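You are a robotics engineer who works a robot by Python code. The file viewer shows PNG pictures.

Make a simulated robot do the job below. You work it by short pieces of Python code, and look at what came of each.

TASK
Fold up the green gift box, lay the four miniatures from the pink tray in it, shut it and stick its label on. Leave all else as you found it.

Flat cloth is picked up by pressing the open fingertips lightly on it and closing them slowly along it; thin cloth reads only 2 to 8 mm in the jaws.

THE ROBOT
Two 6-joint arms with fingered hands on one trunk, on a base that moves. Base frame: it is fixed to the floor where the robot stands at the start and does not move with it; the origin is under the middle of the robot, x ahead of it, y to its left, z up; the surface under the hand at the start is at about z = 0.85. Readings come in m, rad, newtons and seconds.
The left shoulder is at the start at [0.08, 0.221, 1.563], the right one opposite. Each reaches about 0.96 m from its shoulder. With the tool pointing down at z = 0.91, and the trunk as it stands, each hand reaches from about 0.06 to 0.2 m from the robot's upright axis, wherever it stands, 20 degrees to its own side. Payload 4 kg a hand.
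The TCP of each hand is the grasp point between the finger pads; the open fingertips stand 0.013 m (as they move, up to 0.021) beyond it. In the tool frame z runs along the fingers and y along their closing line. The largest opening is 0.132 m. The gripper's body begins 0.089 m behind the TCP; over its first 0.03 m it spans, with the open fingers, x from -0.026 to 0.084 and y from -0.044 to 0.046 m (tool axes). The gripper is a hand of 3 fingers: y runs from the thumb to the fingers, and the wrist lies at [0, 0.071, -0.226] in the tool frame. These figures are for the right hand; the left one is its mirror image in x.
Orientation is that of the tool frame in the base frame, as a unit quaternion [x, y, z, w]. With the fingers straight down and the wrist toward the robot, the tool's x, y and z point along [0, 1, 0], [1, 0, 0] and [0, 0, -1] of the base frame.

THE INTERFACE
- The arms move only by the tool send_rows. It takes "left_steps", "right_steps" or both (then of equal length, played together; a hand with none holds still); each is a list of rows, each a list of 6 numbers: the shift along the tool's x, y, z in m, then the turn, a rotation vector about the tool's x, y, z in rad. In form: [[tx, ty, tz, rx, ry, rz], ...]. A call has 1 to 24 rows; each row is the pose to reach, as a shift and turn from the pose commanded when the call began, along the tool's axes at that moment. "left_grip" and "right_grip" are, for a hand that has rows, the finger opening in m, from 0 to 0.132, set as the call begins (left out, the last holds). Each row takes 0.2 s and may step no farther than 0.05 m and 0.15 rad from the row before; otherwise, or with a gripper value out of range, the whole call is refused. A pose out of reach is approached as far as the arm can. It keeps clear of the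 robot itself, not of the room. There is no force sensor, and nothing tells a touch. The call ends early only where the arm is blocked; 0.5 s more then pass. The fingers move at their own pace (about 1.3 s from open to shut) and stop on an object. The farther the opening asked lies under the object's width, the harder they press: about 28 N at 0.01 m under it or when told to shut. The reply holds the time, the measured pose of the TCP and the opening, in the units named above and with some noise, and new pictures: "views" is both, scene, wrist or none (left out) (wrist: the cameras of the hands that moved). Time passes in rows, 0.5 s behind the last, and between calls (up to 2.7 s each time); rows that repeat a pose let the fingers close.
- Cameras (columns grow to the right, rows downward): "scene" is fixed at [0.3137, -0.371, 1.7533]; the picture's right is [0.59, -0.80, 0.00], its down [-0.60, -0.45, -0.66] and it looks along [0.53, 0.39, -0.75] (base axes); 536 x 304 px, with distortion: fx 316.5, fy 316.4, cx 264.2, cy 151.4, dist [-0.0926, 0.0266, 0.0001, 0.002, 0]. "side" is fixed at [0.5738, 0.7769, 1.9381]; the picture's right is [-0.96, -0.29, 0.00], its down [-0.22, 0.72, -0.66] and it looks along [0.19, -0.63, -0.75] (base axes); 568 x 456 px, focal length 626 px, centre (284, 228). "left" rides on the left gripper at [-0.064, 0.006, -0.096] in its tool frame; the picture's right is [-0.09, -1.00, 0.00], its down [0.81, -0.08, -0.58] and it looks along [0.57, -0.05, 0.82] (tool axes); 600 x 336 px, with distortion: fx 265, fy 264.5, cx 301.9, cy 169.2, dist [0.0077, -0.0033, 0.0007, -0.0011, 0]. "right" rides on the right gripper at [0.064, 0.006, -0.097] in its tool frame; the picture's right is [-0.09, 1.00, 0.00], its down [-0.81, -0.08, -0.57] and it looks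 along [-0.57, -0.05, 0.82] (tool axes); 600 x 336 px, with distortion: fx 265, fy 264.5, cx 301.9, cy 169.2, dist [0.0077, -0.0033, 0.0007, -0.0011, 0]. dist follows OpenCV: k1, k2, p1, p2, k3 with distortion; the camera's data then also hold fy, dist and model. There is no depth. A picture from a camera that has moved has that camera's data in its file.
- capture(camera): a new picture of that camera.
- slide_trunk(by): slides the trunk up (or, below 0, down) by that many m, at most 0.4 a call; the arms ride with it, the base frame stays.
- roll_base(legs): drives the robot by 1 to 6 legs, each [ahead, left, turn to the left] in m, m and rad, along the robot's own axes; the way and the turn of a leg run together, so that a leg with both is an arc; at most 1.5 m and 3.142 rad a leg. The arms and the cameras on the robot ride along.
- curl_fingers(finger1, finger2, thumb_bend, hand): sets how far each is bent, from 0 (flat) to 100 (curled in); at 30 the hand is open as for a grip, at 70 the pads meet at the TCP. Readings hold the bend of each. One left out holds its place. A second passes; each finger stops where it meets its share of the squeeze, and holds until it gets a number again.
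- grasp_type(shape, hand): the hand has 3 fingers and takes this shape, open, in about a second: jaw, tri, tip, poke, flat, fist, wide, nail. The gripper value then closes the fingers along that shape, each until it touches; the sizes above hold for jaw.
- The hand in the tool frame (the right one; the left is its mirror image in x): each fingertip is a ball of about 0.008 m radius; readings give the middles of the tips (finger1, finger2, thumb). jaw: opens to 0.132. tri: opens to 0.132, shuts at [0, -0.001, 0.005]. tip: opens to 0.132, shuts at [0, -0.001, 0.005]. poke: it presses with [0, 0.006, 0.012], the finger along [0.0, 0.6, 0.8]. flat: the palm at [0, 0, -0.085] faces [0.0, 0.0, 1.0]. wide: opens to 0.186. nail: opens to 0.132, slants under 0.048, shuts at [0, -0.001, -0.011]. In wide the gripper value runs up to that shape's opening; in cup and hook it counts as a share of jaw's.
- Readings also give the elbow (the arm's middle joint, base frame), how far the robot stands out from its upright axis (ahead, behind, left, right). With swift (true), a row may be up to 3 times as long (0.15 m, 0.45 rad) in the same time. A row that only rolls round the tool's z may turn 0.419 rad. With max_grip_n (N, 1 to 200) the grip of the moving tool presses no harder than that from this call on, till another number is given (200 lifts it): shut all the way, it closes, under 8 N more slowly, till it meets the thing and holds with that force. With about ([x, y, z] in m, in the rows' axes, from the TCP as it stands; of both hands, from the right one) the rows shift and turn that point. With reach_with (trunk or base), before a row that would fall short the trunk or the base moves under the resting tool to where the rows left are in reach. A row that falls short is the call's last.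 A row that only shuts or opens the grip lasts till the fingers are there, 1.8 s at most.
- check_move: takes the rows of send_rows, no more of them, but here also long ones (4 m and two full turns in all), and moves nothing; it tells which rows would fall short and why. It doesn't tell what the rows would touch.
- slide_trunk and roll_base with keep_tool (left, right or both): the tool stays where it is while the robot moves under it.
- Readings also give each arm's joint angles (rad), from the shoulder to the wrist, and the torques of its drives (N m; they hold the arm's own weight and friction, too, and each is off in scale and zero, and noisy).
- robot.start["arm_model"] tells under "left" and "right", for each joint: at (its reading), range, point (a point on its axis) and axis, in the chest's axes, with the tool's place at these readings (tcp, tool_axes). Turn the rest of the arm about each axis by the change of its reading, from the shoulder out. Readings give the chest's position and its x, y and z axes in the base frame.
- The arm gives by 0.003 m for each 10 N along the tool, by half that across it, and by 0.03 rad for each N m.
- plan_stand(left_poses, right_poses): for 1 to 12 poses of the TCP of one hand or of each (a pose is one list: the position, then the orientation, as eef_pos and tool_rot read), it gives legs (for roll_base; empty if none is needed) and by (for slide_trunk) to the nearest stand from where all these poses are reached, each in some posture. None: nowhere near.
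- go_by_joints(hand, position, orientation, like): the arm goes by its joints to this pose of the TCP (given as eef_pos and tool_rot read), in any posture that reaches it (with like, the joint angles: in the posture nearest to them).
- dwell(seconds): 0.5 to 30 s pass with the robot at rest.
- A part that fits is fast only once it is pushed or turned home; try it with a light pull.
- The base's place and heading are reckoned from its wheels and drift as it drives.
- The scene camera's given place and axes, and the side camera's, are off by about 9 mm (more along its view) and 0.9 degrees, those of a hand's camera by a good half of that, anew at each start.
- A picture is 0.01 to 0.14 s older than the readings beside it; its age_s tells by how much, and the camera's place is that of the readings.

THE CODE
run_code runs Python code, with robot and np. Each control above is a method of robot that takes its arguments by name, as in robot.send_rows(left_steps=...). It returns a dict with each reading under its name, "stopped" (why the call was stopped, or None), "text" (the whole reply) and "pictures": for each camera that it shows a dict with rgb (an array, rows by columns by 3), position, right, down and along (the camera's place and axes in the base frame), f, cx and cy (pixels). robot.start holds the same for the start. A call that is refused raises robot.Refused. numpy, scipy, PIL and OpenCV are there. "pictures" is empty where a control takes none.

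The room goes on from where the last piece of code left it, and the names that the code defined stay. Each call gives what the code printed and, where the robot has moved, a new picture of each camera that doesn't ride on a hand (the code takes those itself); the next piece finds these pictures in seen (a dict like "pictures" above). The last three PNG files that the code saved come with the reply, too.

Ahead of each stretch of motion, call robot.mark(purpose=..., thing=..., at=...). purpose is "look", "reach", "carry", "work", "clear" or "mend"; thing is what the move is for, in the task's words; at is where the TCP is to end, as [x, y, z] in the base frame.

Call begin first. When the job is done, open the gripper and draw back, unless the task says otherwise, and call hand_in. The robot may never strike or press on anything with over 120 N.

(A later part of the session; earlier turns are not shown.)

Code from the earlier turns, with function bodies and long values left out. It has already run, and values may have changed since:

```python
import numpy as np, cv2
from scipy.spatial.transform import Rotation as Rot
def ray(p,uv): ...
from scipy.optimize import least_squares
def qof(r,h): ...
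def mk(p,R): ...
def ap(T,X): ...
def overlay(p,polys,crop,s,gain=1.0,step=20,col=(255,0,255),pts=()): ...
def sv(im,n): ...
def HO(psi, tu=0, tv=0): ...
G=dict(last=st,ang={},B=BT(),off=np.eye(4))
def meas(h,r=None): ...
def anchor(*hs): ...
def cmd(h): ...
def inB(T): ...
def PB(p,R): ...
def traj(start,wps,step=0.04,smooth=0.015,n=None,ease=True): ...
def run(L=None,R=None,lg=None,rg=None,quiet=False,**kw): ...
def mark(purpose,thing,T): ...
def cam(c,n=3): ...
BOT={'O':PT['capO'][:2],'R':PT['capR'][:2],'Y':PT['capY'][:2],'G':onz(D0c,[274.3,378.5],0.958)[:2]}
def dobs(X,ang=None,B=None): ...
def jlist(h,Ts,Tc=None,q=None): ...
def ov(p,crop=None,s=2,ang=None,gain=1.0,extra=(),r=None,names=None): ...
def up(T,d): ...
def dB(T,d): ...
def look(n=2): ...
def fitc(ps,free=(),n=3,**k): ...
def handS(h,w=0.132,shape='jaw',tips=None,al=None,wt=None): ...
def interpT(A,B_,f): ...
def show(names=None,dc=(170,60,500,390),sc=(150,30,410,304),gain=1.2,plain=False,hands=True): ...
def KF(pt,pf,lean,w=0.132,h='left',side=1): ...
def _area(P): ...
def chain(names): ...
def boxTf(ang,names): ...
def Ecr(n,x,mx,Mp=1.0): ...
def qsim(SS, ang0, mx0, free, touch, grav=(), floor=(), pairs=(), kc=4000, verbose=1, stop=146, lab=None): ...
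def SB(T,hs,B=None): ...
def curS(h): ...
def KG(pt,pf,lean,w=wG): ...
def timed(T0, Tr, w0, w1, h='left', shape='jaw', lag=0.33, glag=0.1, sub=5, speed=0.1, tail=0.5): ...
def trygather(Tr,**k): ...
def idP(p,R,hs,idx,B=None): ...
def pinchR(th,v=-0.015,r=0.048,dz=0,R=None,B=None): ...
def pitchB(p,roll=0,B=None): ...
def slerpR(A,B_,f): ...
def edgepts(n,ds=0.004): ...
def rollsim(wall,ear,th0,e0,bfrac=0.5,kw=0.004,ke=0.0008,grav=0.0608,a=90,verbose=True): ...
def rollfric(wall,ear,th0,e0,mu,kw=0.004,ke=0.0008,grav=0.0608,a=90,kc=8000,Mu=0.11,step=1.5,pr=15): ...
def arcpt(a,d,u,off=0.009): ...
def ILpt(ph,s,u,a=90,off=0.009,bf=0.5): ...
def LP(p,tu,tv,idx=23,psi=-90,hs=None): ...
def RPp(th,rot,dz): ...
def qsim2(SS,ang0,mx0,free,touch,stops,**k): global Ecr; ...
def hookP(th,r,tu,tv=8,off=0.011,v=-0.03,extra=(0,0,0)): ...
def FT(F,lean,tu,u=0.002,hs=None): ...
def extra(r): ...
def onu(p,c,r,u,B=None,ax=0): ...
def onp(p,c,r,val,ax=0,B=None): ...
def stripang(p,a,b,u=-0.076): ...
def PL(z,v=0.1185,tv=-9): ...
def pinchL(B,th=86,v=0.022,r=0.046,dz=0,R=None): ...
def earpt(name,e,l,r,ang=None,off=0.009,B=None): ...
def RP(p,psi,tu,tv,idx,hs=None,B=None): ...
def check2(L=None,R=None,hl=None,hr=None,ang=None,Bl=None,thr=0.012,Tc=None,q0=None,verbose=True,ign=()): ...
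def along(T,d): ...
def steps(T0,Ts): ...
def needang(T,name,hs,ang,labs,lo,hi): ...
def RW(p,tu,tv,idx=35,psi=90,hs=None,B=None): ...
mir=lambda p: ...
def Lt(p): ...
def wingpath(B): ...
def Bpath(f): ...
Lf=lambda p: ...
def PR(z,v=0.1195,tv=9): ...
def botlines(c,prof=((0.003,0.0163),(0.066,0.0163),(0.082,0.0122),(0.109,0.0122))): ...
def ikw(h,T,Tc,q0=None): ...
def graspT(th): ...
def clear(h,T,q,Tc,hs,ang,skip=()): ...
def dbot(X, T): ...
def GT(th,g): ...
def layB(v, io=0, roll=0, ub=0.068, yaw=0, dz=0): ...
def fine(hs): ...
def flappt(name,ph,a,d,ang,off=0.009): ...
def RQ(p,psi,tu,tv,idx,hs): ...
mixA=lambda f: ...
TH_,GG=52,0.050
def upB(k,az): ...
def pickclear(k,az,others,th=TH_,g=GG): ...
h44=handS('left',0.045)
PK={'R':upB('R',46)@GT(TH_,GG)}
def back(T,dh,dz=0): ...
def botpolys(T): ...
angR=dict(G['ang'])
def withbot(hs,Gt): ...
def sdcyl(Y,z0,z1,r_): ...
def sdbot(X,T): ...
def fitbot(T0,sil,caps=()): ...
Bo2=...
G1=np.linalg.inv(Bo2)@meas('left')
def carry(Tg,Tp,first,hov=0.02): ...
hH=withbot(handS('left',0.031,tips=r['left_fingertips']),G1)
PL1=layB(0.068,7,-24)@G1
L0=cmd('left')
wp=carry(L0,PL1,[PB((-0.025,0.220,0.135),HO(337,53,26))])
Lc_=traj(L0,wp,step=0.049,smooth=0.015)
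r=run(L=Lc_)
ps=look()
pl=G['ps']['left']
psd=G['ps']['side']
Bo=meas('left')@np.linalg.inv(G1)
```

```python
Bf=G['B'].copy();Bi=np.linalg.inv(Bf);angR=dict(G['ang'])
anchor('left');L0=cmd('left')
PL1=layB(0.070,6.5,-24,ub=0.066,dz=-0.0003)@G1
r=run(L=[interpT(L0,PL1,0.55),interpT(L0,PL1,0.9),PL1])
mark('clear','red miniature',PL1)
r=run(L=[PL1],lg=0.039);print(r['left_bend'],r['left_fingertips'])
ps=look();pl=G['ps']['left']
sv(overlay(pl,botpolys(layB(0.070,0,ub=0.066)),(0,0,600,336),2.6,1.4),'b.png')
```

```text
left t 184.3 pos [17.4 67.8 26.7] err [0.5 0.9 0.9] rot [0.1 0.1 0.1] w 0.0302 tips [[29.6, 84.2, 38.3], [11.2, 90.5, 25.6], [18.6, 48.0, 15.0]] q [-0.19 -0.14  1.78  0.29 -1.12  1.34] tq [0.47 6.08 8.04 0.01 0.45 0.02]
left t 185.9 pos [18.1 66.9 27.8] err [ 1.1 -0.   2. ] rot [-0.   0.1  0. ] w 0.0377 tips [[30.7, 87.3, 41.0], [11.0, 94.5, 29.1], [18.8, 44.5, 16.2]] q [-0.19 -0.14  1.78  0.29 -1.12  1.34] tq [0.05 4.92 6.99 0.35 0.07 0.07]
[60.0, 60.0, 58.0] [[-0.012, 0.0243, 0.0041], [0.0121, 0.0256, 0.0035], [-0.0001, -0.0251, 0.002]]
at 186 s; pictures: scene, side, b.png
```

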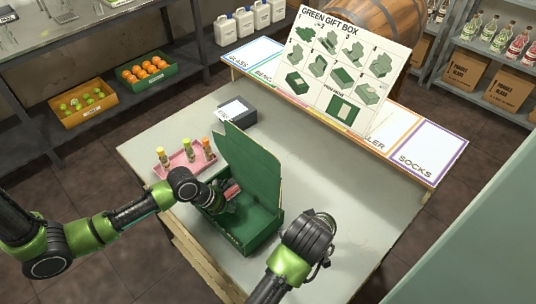

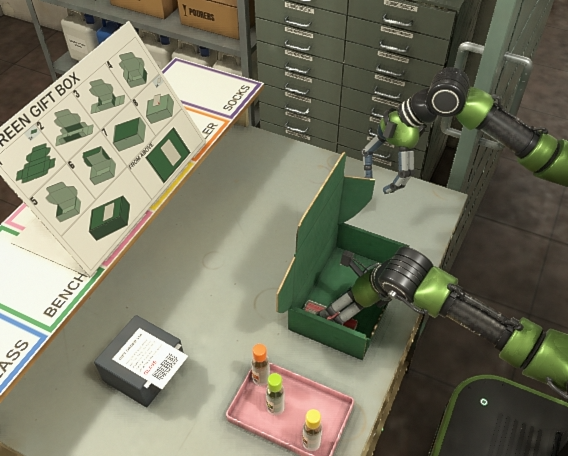

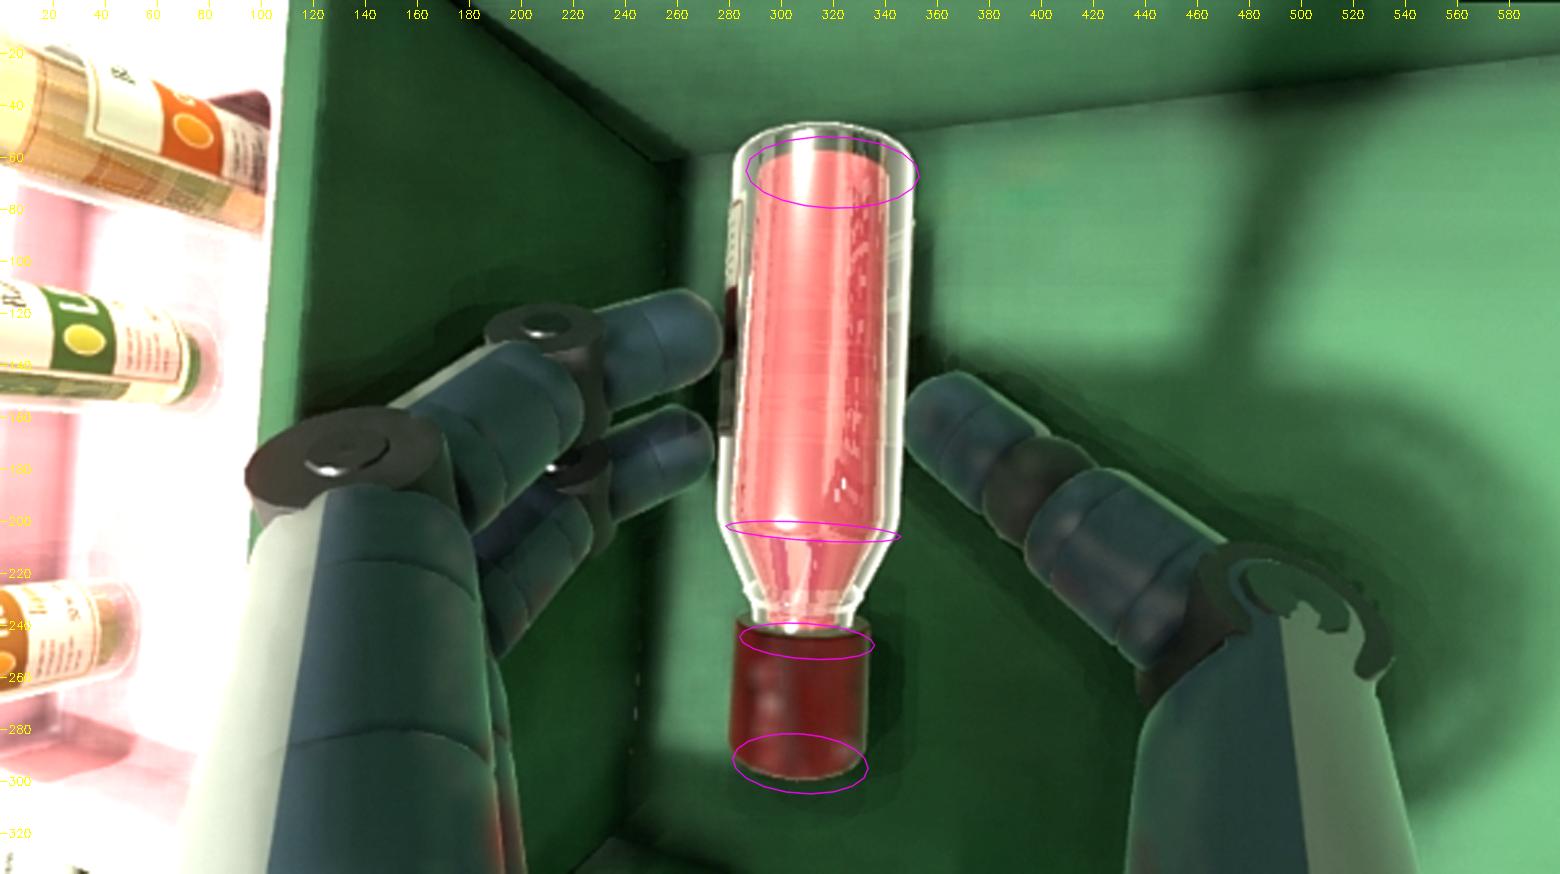

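```python
LAID={'R':layB(0.071,0,ub=0.067)}
_dobs=dobs
def dobs(X,ang=None,B=None):
    o=_dobs(X,ang,B)
    for k,T in LAID.items(): o['laid'+k]=dbot(X,T)
    return o
TH_,GG=55,0.053
anchor('left');L0=cmd('left')
def outdir(T,d):
    # straight away from the lying bottle, square to the closing line
    y=T[:3,1];z=np.array([0,0,1.]);z-=y*(z@y);z/=np.linalg.norm(z);T=T.copy();T[:3,3]+=z*d;return T
def fetch(L0,k,az,mid):
    Tk=upB(k,az)@GT(TH_,GG)
    wp=[dB(outdir(L0,0.035),(-0.008,0,0)),dB(outdir(L0,0.085),(-0.03,0.012,0.004))]+mid+[back(Tk,0.05,0.014),Tk]
    return Tk,wp
PK['Y'],wp=fetch(L0,'Y',38,[PB((-0.05,0.10,0.138),HO(410,49,12)),PB((-0.085,0.20,0.125),HO(355,54,18))])
Lf_=traj(L0,wp,n=22,smooth=0.014);print(steps(L0,Lf_))
check2(Lf_,hl=h44,ang=angR,thr=0.015)
check2([L0],hl=handS('left',0.045),ang=angR,thr=0.015)
```

```text
(np.float64(0.0467), 0.141)
n 22 jointmargin {'left': (0.31, 2, 11), 'right': (0.46, 5, 21)} maxdq {'left': 0.19, 'right': 0.0} qend {'left': [0.07, -0.26, 1.78, -1.12, -1.39, -0.46], 'right': [-0.06, 0.04, 1.96, 0.12, -1.24, -2.55]}
   l f1-botY 7@21 ; l f2-botY 7@21 ; l th-botY 8@21 ; l f2-IL 13@0 ; l f2-TL 14@0 ; l f2-laidR 15@0 ; l f1-tray 20@21 ; l th-laidR 21@0 ; l f1-laidR 25@0 ; LR - 164@1,body,f2
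n 1 jointmargin {'left': (0.8, 2, 0), 'right': (0.46, 5, 0)} maxdq {'left': 0.0, 'right': 0.0} qend {'left': [-0.19, -0.13, 1.77, 0.29, -1.12, 1.34], 'right': [-0.06, 0.04, 1.96, 0.12, -1.24, -2.55]}
   l th-base 2@0 ; l f2-IL 3@0 ; l th-table 4@0 ; l f2-TL 4@0 ; l f2-laidR 6@0 ; l f2-eBL 8@0 ; l f2-eFL 8@0 ; l th-laidR 8@0 ; l f1-laidR 9@0 ; l f1-IL 9@0 ; l f1-TL 10@0 ; l f2-SL 10@0 ; l f1-eBL 13@0 ; l body-F 15@0 ; LR - 176@0,body,f2
at 186 s; pictures: none, as the robot has not moved
```

```python
mark('reach','yellow miniature',PK['Y'])
r=run(L=Lf_,lg=0.045)
r=run(L=[cmd('left')],lg=0.02);print(r['left_bend'],r['left_fingertips'])
pl=cam('left',2);psd=cam('side',2);psc=cam('scene',2)
Gx=mk([0,0.0018,0],np.eye(3))@GT(TH_-4.3,GG-0.003)
Bo=meas('left')@np.linalg.inv(Gx)
sv(overlay(pl,botpolys(Bo),(0,0,600,336),2.6,1.1),'b.png');sv(overlay(psd,botpolys(Bo)+botpolys(LAID['R']),(270,250,420,456),5,1.3),'a.png')
```

```text
left t 191.7 pos [-59.2 312.4  56. ] err [ 0.7 -0.1 -2.6] rot [-0.  -0.3  0.5] w 0.0448 tips [[-42.3, 286.4, 43.6], [-32.6, 295.6, 63.5], [-77.1, 339.0, 53.8]] q [ 0.07 -0.26  1.78 -1.12 -1.39 -0.44] tq [ 0.19  3.71  7.56 -0.95 -0.05  0.24]
left t 193.0 pos [-58.8 312.3  55.6] err [ 1.  -0.2 -3. ] rot [-0.  -0.3  0.5] w 0.0309 tips [[-48.0, 292.6, 42.7], [-37.1, 301.7, 63.5], [-69.5, 328.8, 53.9]] q [ 0.07 -0.26  1.78 -1.12 -1.39 -0.44] tq [ 0.58  3.99  8.33 -1.08  0.09  0.29]
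[62.0, 62.0, 61.0] [[-0.0128, 0.0221, 0.0043], [0.0124, 0.0219, 0.0041], [-0.0002, -0.0195, 0.0025]]
at 193 s; pictures: scene, side, b.png, a.png
```

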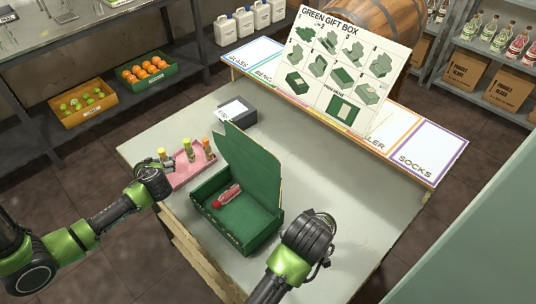

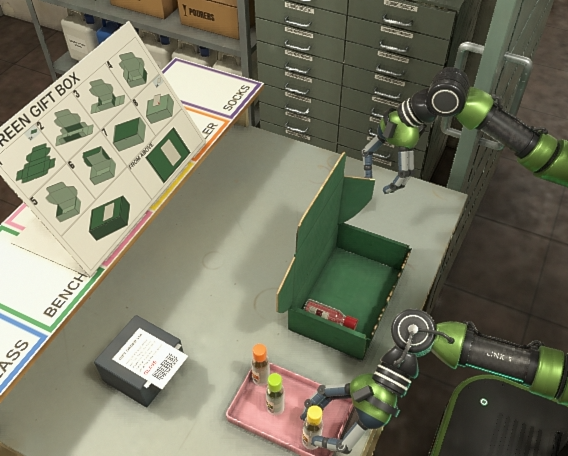

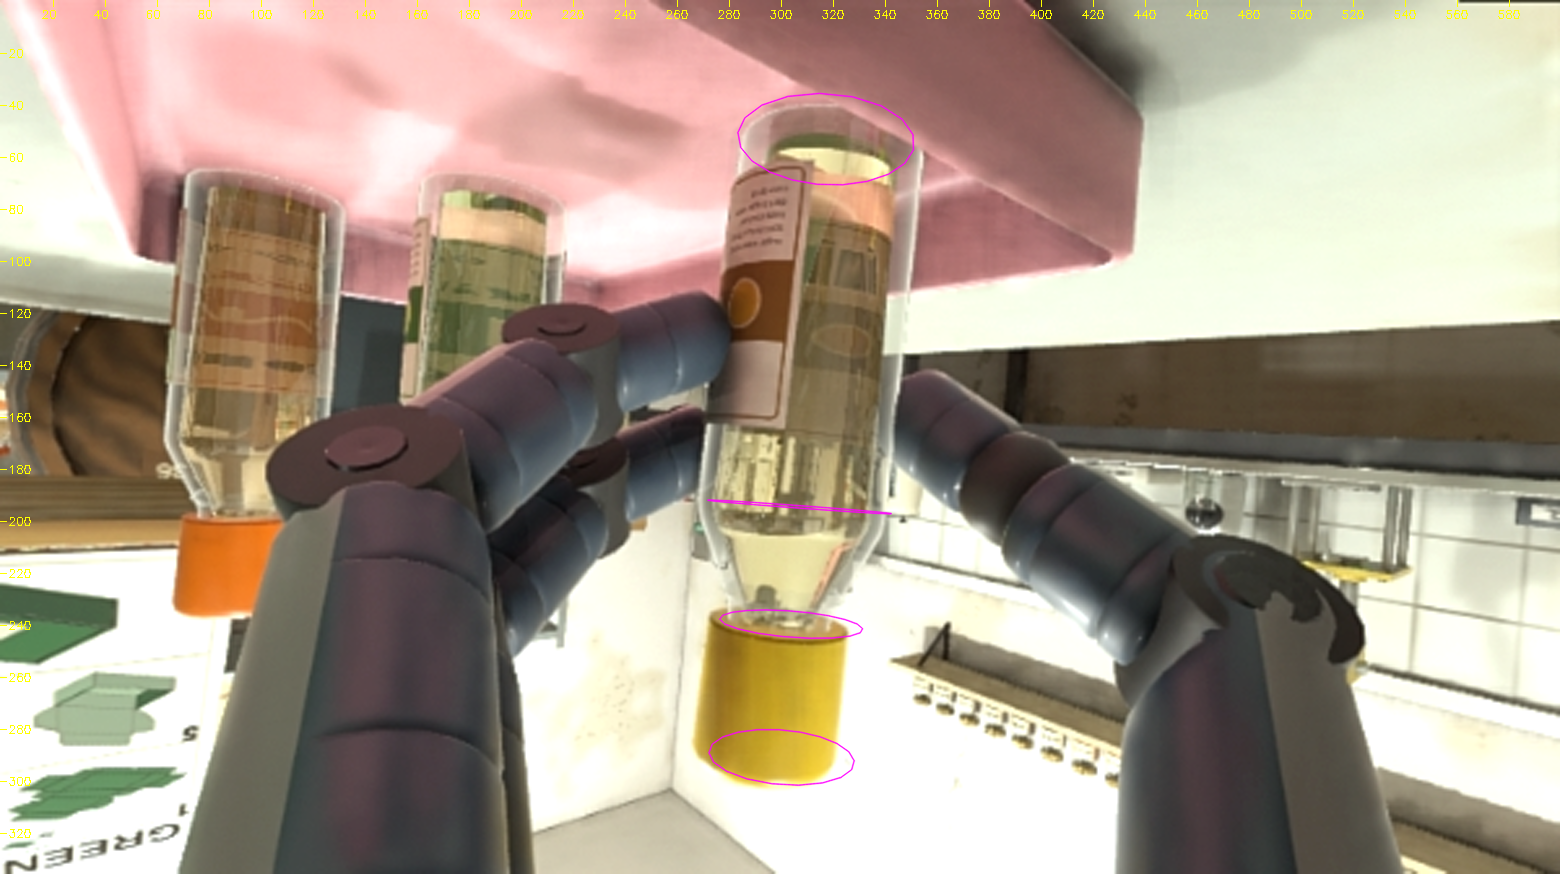

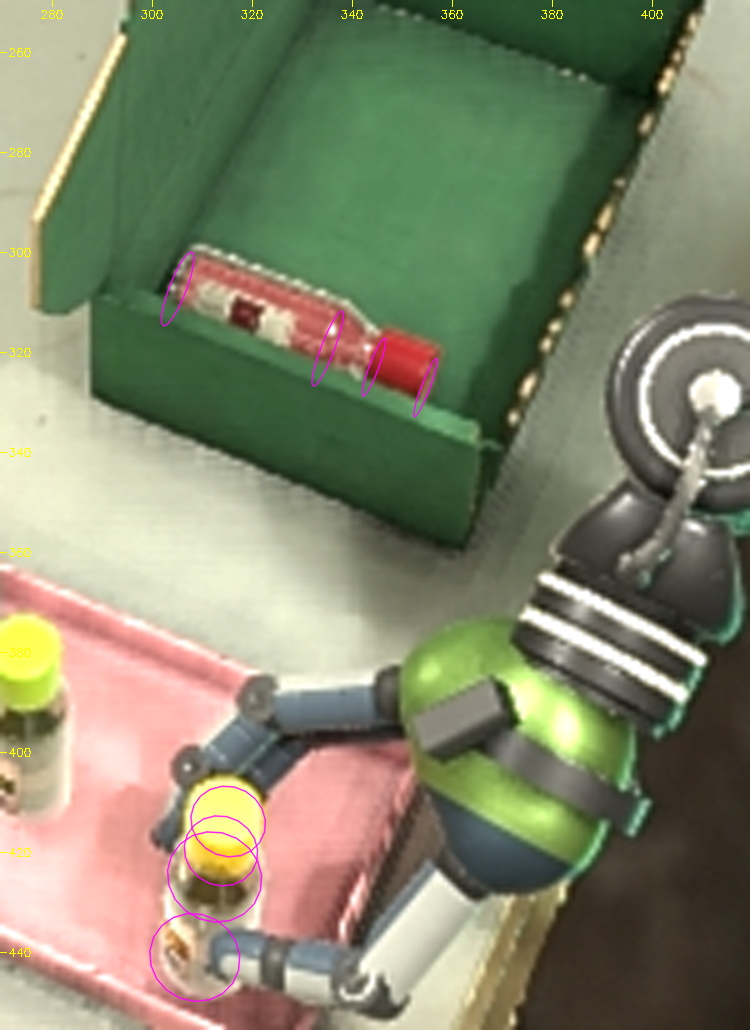

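```python
Bo2=fitbot(Bo,[(pl,np.array(u)/2.6-0.5) for u in((695,738),(838,755),(775,783),(738,142),(923,165),(828,105),(702,470),(897,480))],[(psd,(313.6,411.5))])
G2=np.linalg.inv(Bo2)@meas('left');print(np.round(G2,4))
psd=cam('side',6);psc=cam('scene',6)
sv(np.hstack([overlay(psd,botpolys(LAID['R']),(295,280,375,345),11,1.4,step=10),overlay(psc,botpolys(LAID['R']),(200,172,255,217),715/45,1.4,step=10)[:715]]),'a.png')
```

```text
shift [-0.5 -0.5  1.4] tilt [1.9 2.6] res [ 0.2 -0.1 -0.7  0.7  0.2 -0.5  0.5  1.3 -0.1  0.5 -0.2]
[[ 0.5983 -0.0007  0.8013 -0.003 ]
 [ 0.026  -0.9995 -0.0204  0.0024]
 [ 0.8008  0.033  -0.598   0.0513]
 [ 0.      0.      0.      1.    ]]
at 193 s; pictures: a.png
```

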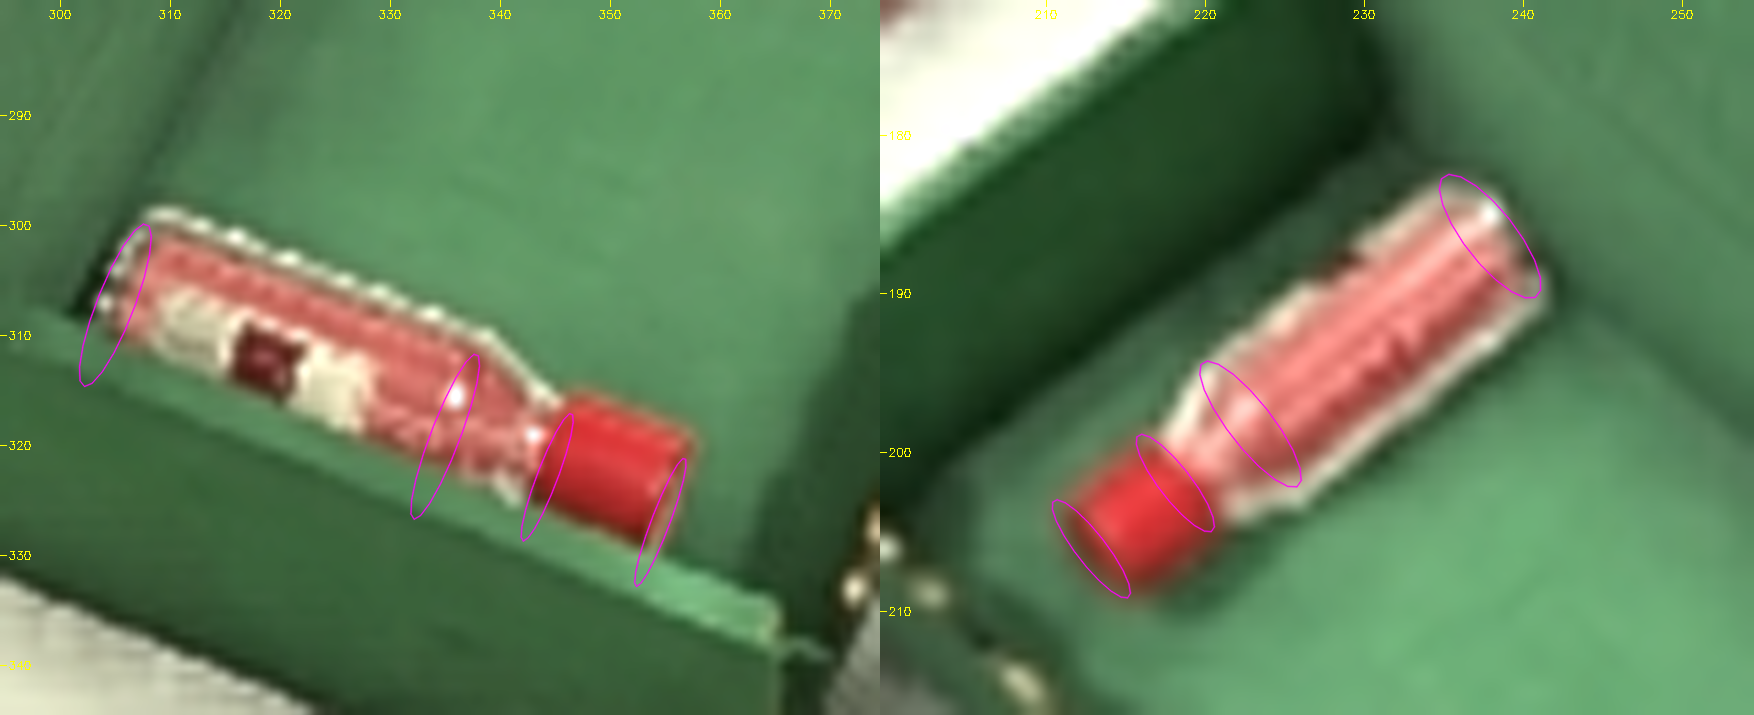

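```python
LAID['R']=layB(0.066,0,ub=0.0665);BOT.pop('Y',None)
r=G['last'];hH=withbot(handS('left',0.031,tips=r['left_fingertips']),G2)
anchor('left');L0=cmd('left')
PL2=layB(0.013,6.5,-24,ub=0.066,dz=-0.0003)@G2
def carry(Tg,Tp,first,hov=0.02):
    return [up(Tg,0.03)]+first+[PB((-0.024,0.135,0.155),HO(372,56,4)),PB((-0.020,0.55*inB(Tp)[1,3]+0.035,0.140),HO(422,44,8)),dB(Tp,(-0.016,-0.004,0.085)),dB(Tp,(-0.008,-0.002,hov))]
wp=carry(L0,PL2,[PB((-0.048,0.245,0.130),HO(332,54,24))])
Lc_=traj(L0,wp,step=0.049,smooth=0.015);print(len(Lc_),steps(L0,Lc_))
check2(Lc_[1:],hl=hH,ang=angR,thr=0.02)
h39=fine(handS('left',0.039));qq={'left':jlist('left',Lc_)[-1],'right':qof(G['last'],'right')}
check2([PL2],hl=h39,ang=angR,thr=0.012,q0=qq)
check2([dB(PL2,(0,0.026*f,0.019*f)) for f in np.linspace(0,1,8)],hl=h39,ang=angR,thr=0.012,q0=qq)
```

```text
22 (np.float64(0.0382), 0.143)
n 21 jointmargin {'left': (0.31, 4, 8), 'right': (0.46, 5, 20)} maxdq {'left': 0.2, 'right': 0.0} qend {'left': [-0.37, -0.06, 1.78, 0.17, -1.23, 1.62], 'right': [-0.06, 0.04, 1.96, 0.12, -1.24, -2.55]}
   l bottle-B 15@20 ; l bottle-base 20@20 ; l f2-laidR 20@20 ; l bottle-laidR 25@20 ; l bottle-tray 28@0 ; LR - 114@19,body,f2
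n 1 jointmargin {'left': (0.83, 4, 0), 'right': (0.46, 5, 0)} maxdq {'left': 0.0, 'right': 0.0} qend {'left': [-0.35, -0.04, 1.71, 0.19, -1.17, 1.59], 'right': [-0.06, 0.04, 1.96, 0.12, -1.24, -2.55]}
   l th-base 0@0 ; l th-table 2@0 ; l f2-laidR 5@0 ; l f1-laidR 14@0 ; LR - 116@0,body,f2
n 8 jointmargin {'left': (0.77, 4, 7), 'right': (0.46, 5, 7)} maxdq {'left': 0.01, 'right': 0.0} qend {'left': [-0.29, -0.06, 1.78, 0.21, -1.24, 1.53], 'right': [-0.06, 0.04, 1.96, 0.12, -1.24, -2.55]}
   l f2-laidR -1@4 ; l th-base 0@0 ; l th-table 2@0 ; l f1-laidR 11@3 ; LR - 116@0,body,f2
at 193 s; pictures: none, as the robot has not moved
```

```python
PL2=layB(0.014,7,-22,ub=0.066,dz=-0.0003)@G2
wp=carry(L0,PL2,[PB((-0.048,0.245,0.130),HO(332,54,24))])+[PL2]
Lc_=traj(L0,wp,n=23,smooth=0.012);Lc_=Lc_[:-1]+[interpT(Lc_[-2],PL2,0.7),PL2];print(len(Lc_),steps(L0,Lc_),[np.round((inB(T)[:3,3]-inB(PL2)[:3,3])*1000).tolist() for T in Lc_[-6:]])
assert steps(L0,Lc_)[1]<0.149
check2(Lc_[1:],hl=hH,ang=angR,thr=0.012)
mark('carry','yellow miniature',PL2)
r=run(L=Lc_)
mark('clear','yellow miniature',PL2)
r=run(L=[PL2],lg=0.039);print(r['left_bend'],r['left_fingertips'])
ps=look();pl=G['ps']['left']
sv(overlay(pl,botpolys(layB(0.014,0,ub=0.066))+botpolys(LAID['R']),(0,0,600,336),2.6,1.4),'b.png')
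```

```text
24 (np.float64(0.0375), 0.141) [[-26.0, 13.0, 100.0], [-20.0, 2.0, 90.0], [-13.0, -3.0, 57.0], [-7.0, -2.0, 20.0], [-2.0, -1.0, 6.0], [0.0, 0.0, 0.0]]
n 23 jointmargin {'left': (0.31, 4, 8), 'right': (0.46, 5, 22)} maxdq {'left': 0.2, 'right': 0.0} qend {'left': [-0.33, -0.05, 1.71, 0.23, -1.18, 1.58], 'right': [-0.06, 0.04, 1.96, 0.12, -1.24, -2.55]}
   l bottle-base -0@22 ; l bottle-table 2@22 ; l th-base 6@22 ; l bottle-B 8@22 ; l f2-laidR 8@22 ; l th-table 8@22 ; l f1-laidR 16@22 ; l bottle-laidR 19@22 ; l bottle-tray 27@0 ; LR - 117@20,body,f2
left t 198.4 pos [12.3  9.5 25.7] err [-3.  -1.2 -0. ] rot [-0.  -0.3 -0.3] w 0.0296 tips [[24.8, 28.1, 35.9], [4.1, 32.8, 24.1], [13.2, -9.5, 16.3]] q [-0.34 -0.07  1.74  0.22 -1.17  1.58] tq [-0.19  6.24  7.03  0.15  0.31  0.03]
left t 199.9 pos [12.5  9.6 25.9] err [-2.8 -1.1  0.2] rot [ 0.1 -0.3 -0.1] w 0.0378 tips [[24.8, 31.9, 37.8], [5.1, 36.7, 26.0], [13.0, -11.7, 15.5]] q [-0.34 -0.07  1.74  0.22 -1.18  1.58] tq [-0.04  5.96  6.61  0.52  0.06  0.1 ]
[60.0, 60.0, 59.0] [[-0.0116, 0.0253, 0.0038], [0.0118, 0.025, 0.0048], [0.0001, -0.0237, 0.0018]]
at 200 s; pictures: scene, side, b.png
```

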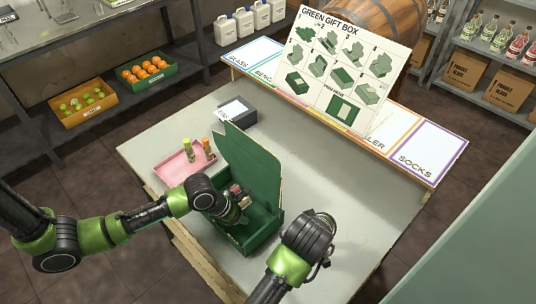

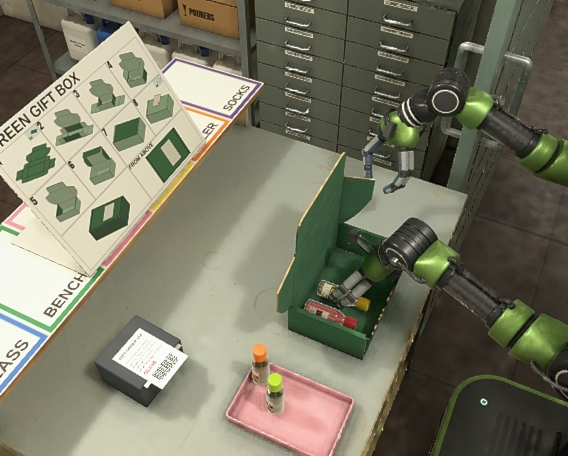

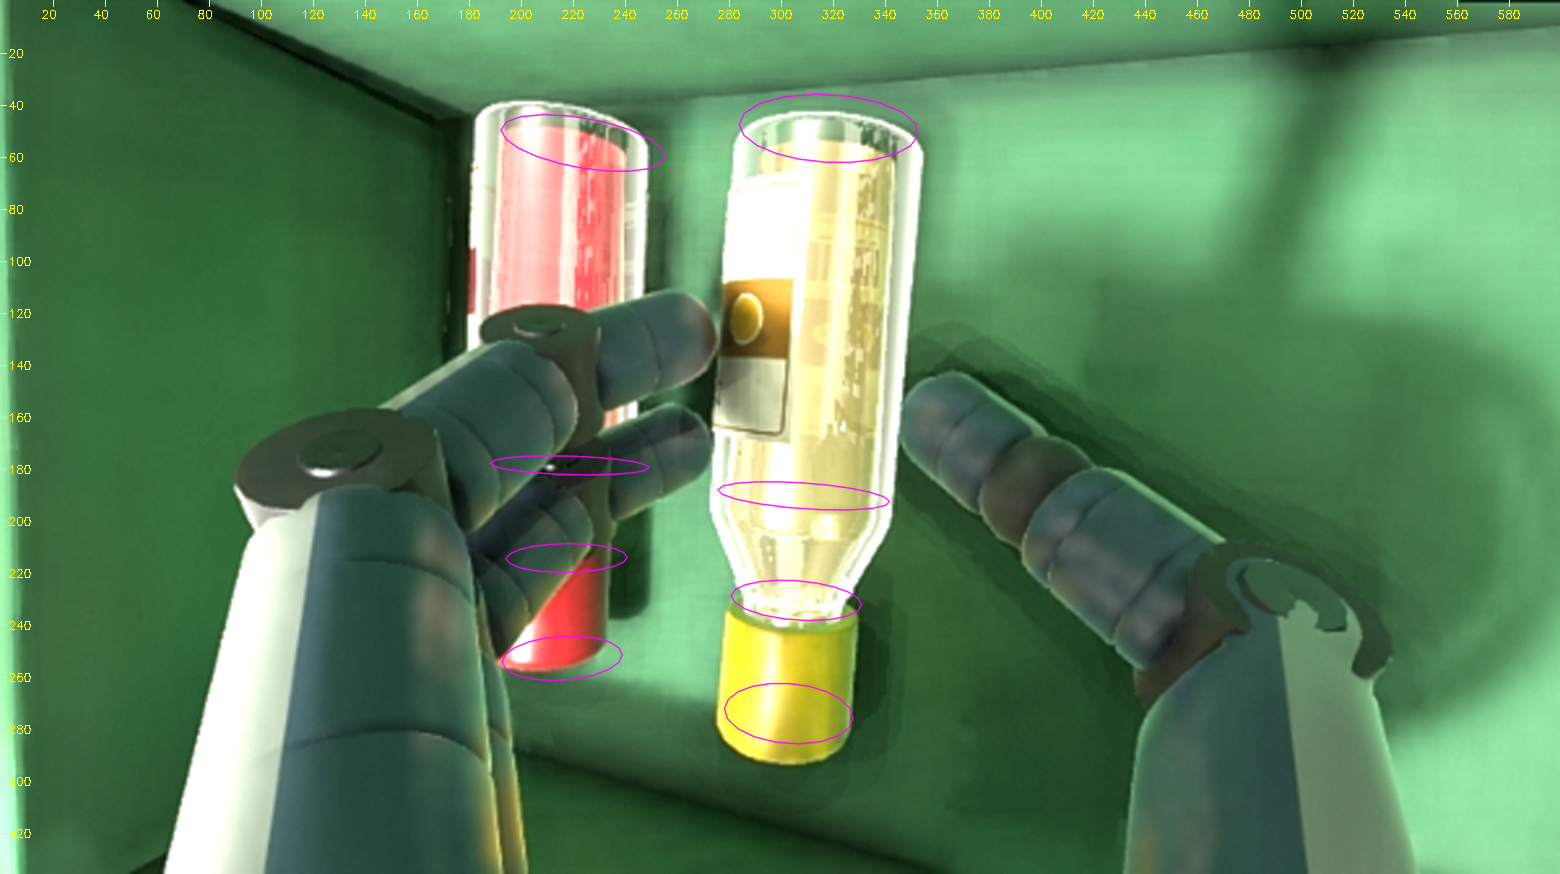

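```python
LAID['R']=layB(0.069,0,ub=0.067)
anchor('left');L0=cmd('left')
gest=[(0.0045,0.006),(0.013,0.013),(0.022,0.0175),(0.029,0.0195),(0.0325,0.021),(0.032,0.028)]
Lq=[dB(L0,(0,a,b)) for a,b in gest]
check2(Lq,hl=fine(handS('left',0.044)),ang=angR,thr=0.012)
mark('work','yellow miniature',Lq[-2])
r=run(L=Lq,lg=0.045)
ps=look();pl=G['ps']['left']
sv(overlay(pl,botpolys(layB(0.036,0,ub=0.0625))+botpolys(LAID['R']),(0,0,600,336),2.6,1.4),'b.png')
```

```text
n 6 jointmargin {'left': (0.74, 4, 5), 'right': (0.46, 5, 5)} maxdq {'left': 0.03, 'right': 0.0} qend {'left': [-0.25, -0.08, 1.83, 0.26, -1.27, 1.51], 'right': [-0.06, 0.04, 1.96, 0.12, -1.24, -2.55]}
   l f2-laidR 3@1 ; l th-base 7@0 ; l th-table 9@0 ; l f1-laidR 15@0 ; LR - 122@0,body,f2
left t 201.6 pos [12.4 42.9 53.9] err [-0.1  1.3  0. ] rot [ 0.1  0.1 -0.1] w 0.0454 tips [[25.8, 70.2, 67.2], [5.2, 74.8, 55.5], [14.2, 14.1, 38.3]] q [-0.25 -0.09  1.84  0.26 -1.27  1.51] tq [ 0.5   6.7   8.42 -0.08  0.35  0.02]
at 202 s; pictures: scene, side, b.png
```

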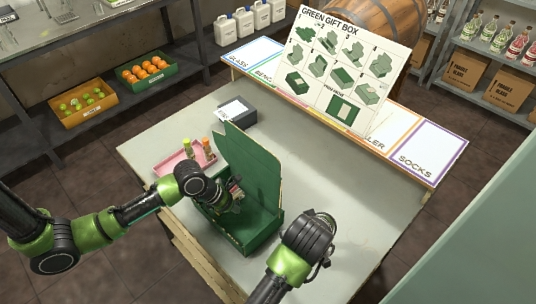

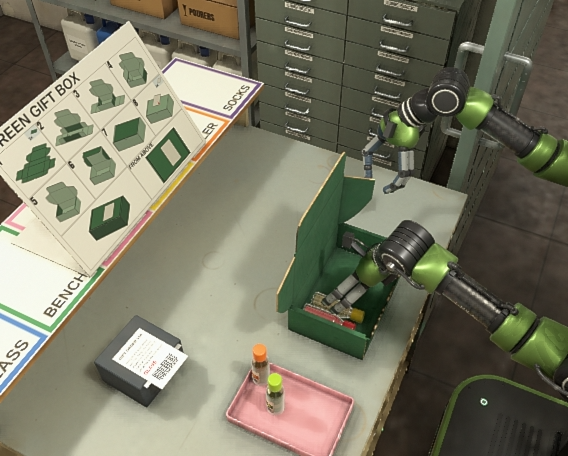

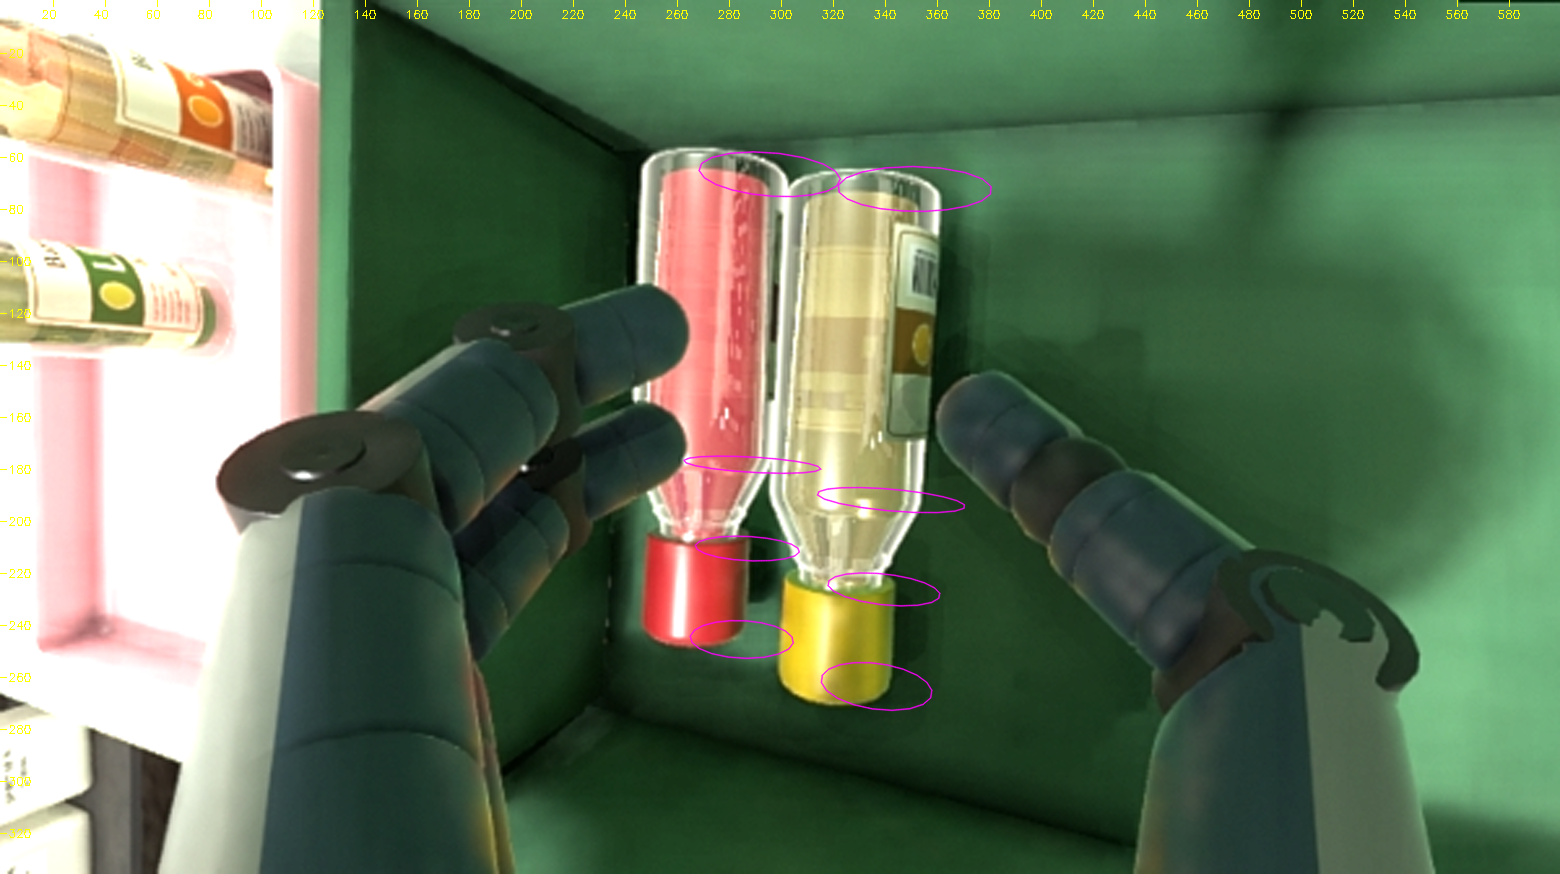

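```python
pl=cam('left',2)
sv(overlay(pl,botpolys(layB(0.047,0,ub=0.0625))+botpolys(layB(0.081,0,ub=0.067)),(150,0,450,336),3,1.4),'b.png')
sv(ov(pl,(150,0,450,336),3,gain=1.6,names=['IL','base','B','F']),'a.png')
```

```text
at 202 s; pictures: b.png, a.png
```

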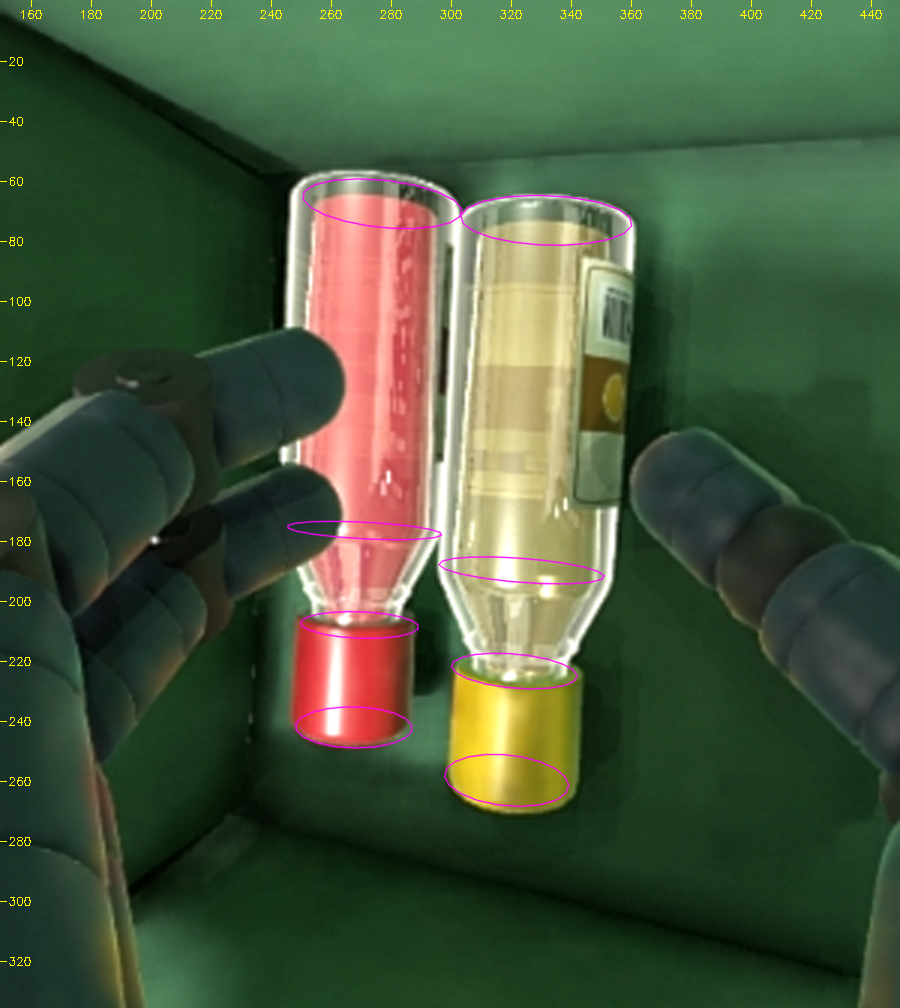

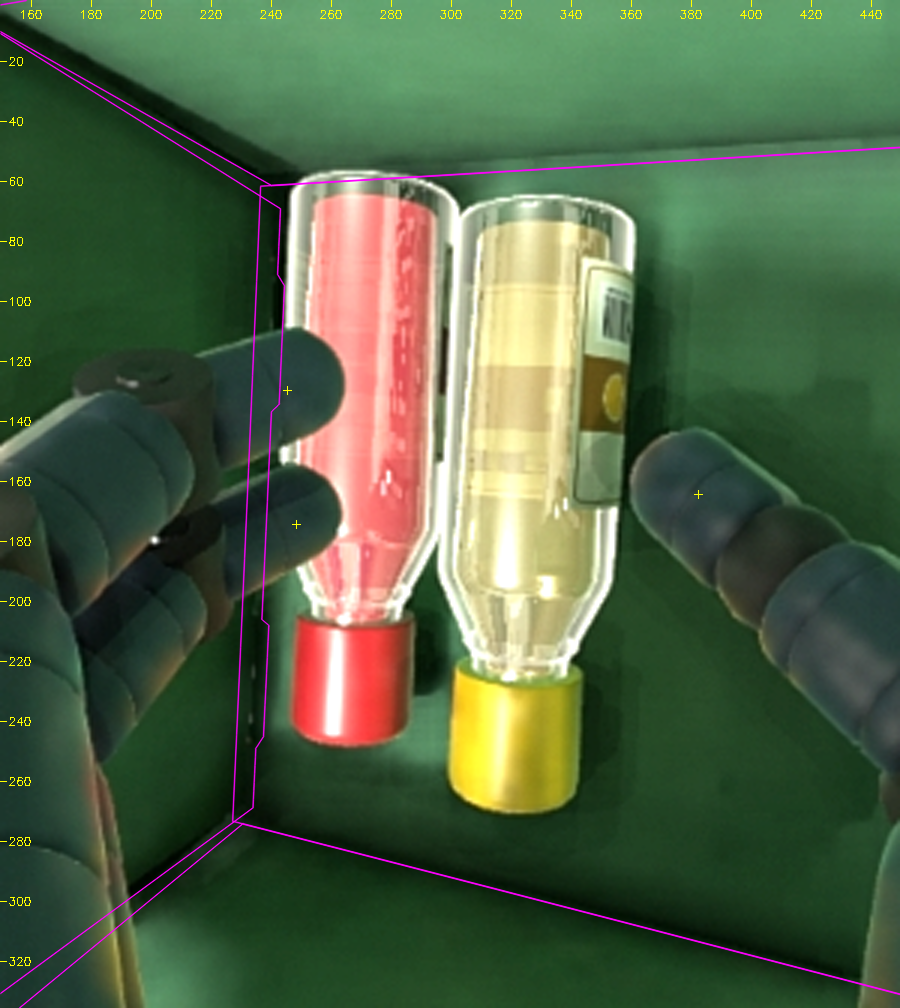

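```python
LAID['R']=layB(0.082,0,ub=0.067);LAID['Y']=layB(0.047,0,ub=0.062)
anchor('left');L0=cmd('left')
for az in(10,20,30): 
    sc,q,c,n,l=pickclear('G',az,'O');print(az,np.round(q,2),round(c*1000),n,l)
def fetch2(L0,k,az,mid,first):
    Tk=upB(k,az)@GT(TH_,GG)
    return Tk,first+mid+[back(Tk,0.05,0.016),Tk]
PK['G'],wp=fetch2(L0,'G',18,[PB((-0.04,0.10,0.138),HO(405,50,10)),PB((-0.055,0.20,0.130),HO(345,55,14))],[dB(outdir(L0,0.055),(-0.024,0.006,0.002))])
Lf_=traj(L0,wp,n=23,smooth=0.014);print(steps(L0,Lf_))
check2(Lf_,hl=h44,ang=angR,thr=0.015)
```

```text
10 [ 0.19 -0.14  1.49 -1.1  -0.79 -0.64] 14 O f2
20 [ 0.1  -0.1   1.45 -1.13 -1.03 -0.5 ] 10 O f2
30 [ 0.02 -0.04  1.38 -1.12 -1.24 -0.38] 8 O f2
(np.float64(0.0368), 0.14)
n 23 jointmargin {'left': (0.31, 4, 9), 'right': (0.46, 5, 22)} maxdq {'left': 0.2, 'right': 0.0} qend {'left': [0.11, -0.17, 1.7, -1.06, -1.05, -0.66], 'right': [-0.06, 0.04, 1.96, 0.12, -1.24, -2.55]}
   l f1-botG 7@22 ; l f2-botG 7@22 ; l th-botG 8@22 ; l f2-botO 13@22 ; l f1-tray 20@22 ; l f1-botO 24@22 ; l cam-tray 27@22 ; LR - 146@0,body,f2
at 202 s; pictures: none, as the robot has not moved
```

```python
mark('reach','green miniature',PK['G'])
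r=run(L=Lf_)
r=run(L=[cmd('left')],lg=0.02);print(r['left_bend'],r['left_fingertips'])
pl=cam('left',2);psd=cam('side',2);psc=cam('scene',2)
Bo=meas('left')@np.linalg.inv(G2)
sv(overlay(pl,botpolys(Bo),(0,0,600,336),2.6,1.1),'b.png');sv(overlay(psd,botpolys(Bo)+botpolys(LAID['R'])+botpolys(LAID['Y']),(240,250,420,456),5,1.3),'a.png')
```

```text
left t 206.9 pos [ 27.4 282.9  58.7] err [2.  0.6 0.1] rot [-0.1  0.1 -0.2] w 0.0454 tips [[33.9, 253.0, 46.0], [47.3, 257.8, 65.5], [20.7, 314.9, 56.1]] q [ 0.12 -0.18  1.72 -1.06 -1.04 -0.67] tq [ 0.79  5.74  7.91 -0.73  0.28  0.24]
left t 208.1 pos [ 27.1 283.4  57.7] err [ 1.6  1.1 -0.9] rot [-0.2  0.1 -0.1] w 0.0311 tips [[30.1, 262.5, 45.8], [42.4, 266.8, 65.2], [21.8, 304.2, 56.4]] q [ 0.12 -0.18  1.72 -1.06 -1.04 -0.67] tq [ 0.6   5.87  8.94 -0.84  0.32  0.28]
[62.0, 63.0, 61.0] [[-0.0118, 0.0208, 0.004], [0.0116, 0.0205, 0.0035], [-0.0002, -0.0214, 0.0018]]
at 208 s; pictures: scene, side, b.png, a.png
```

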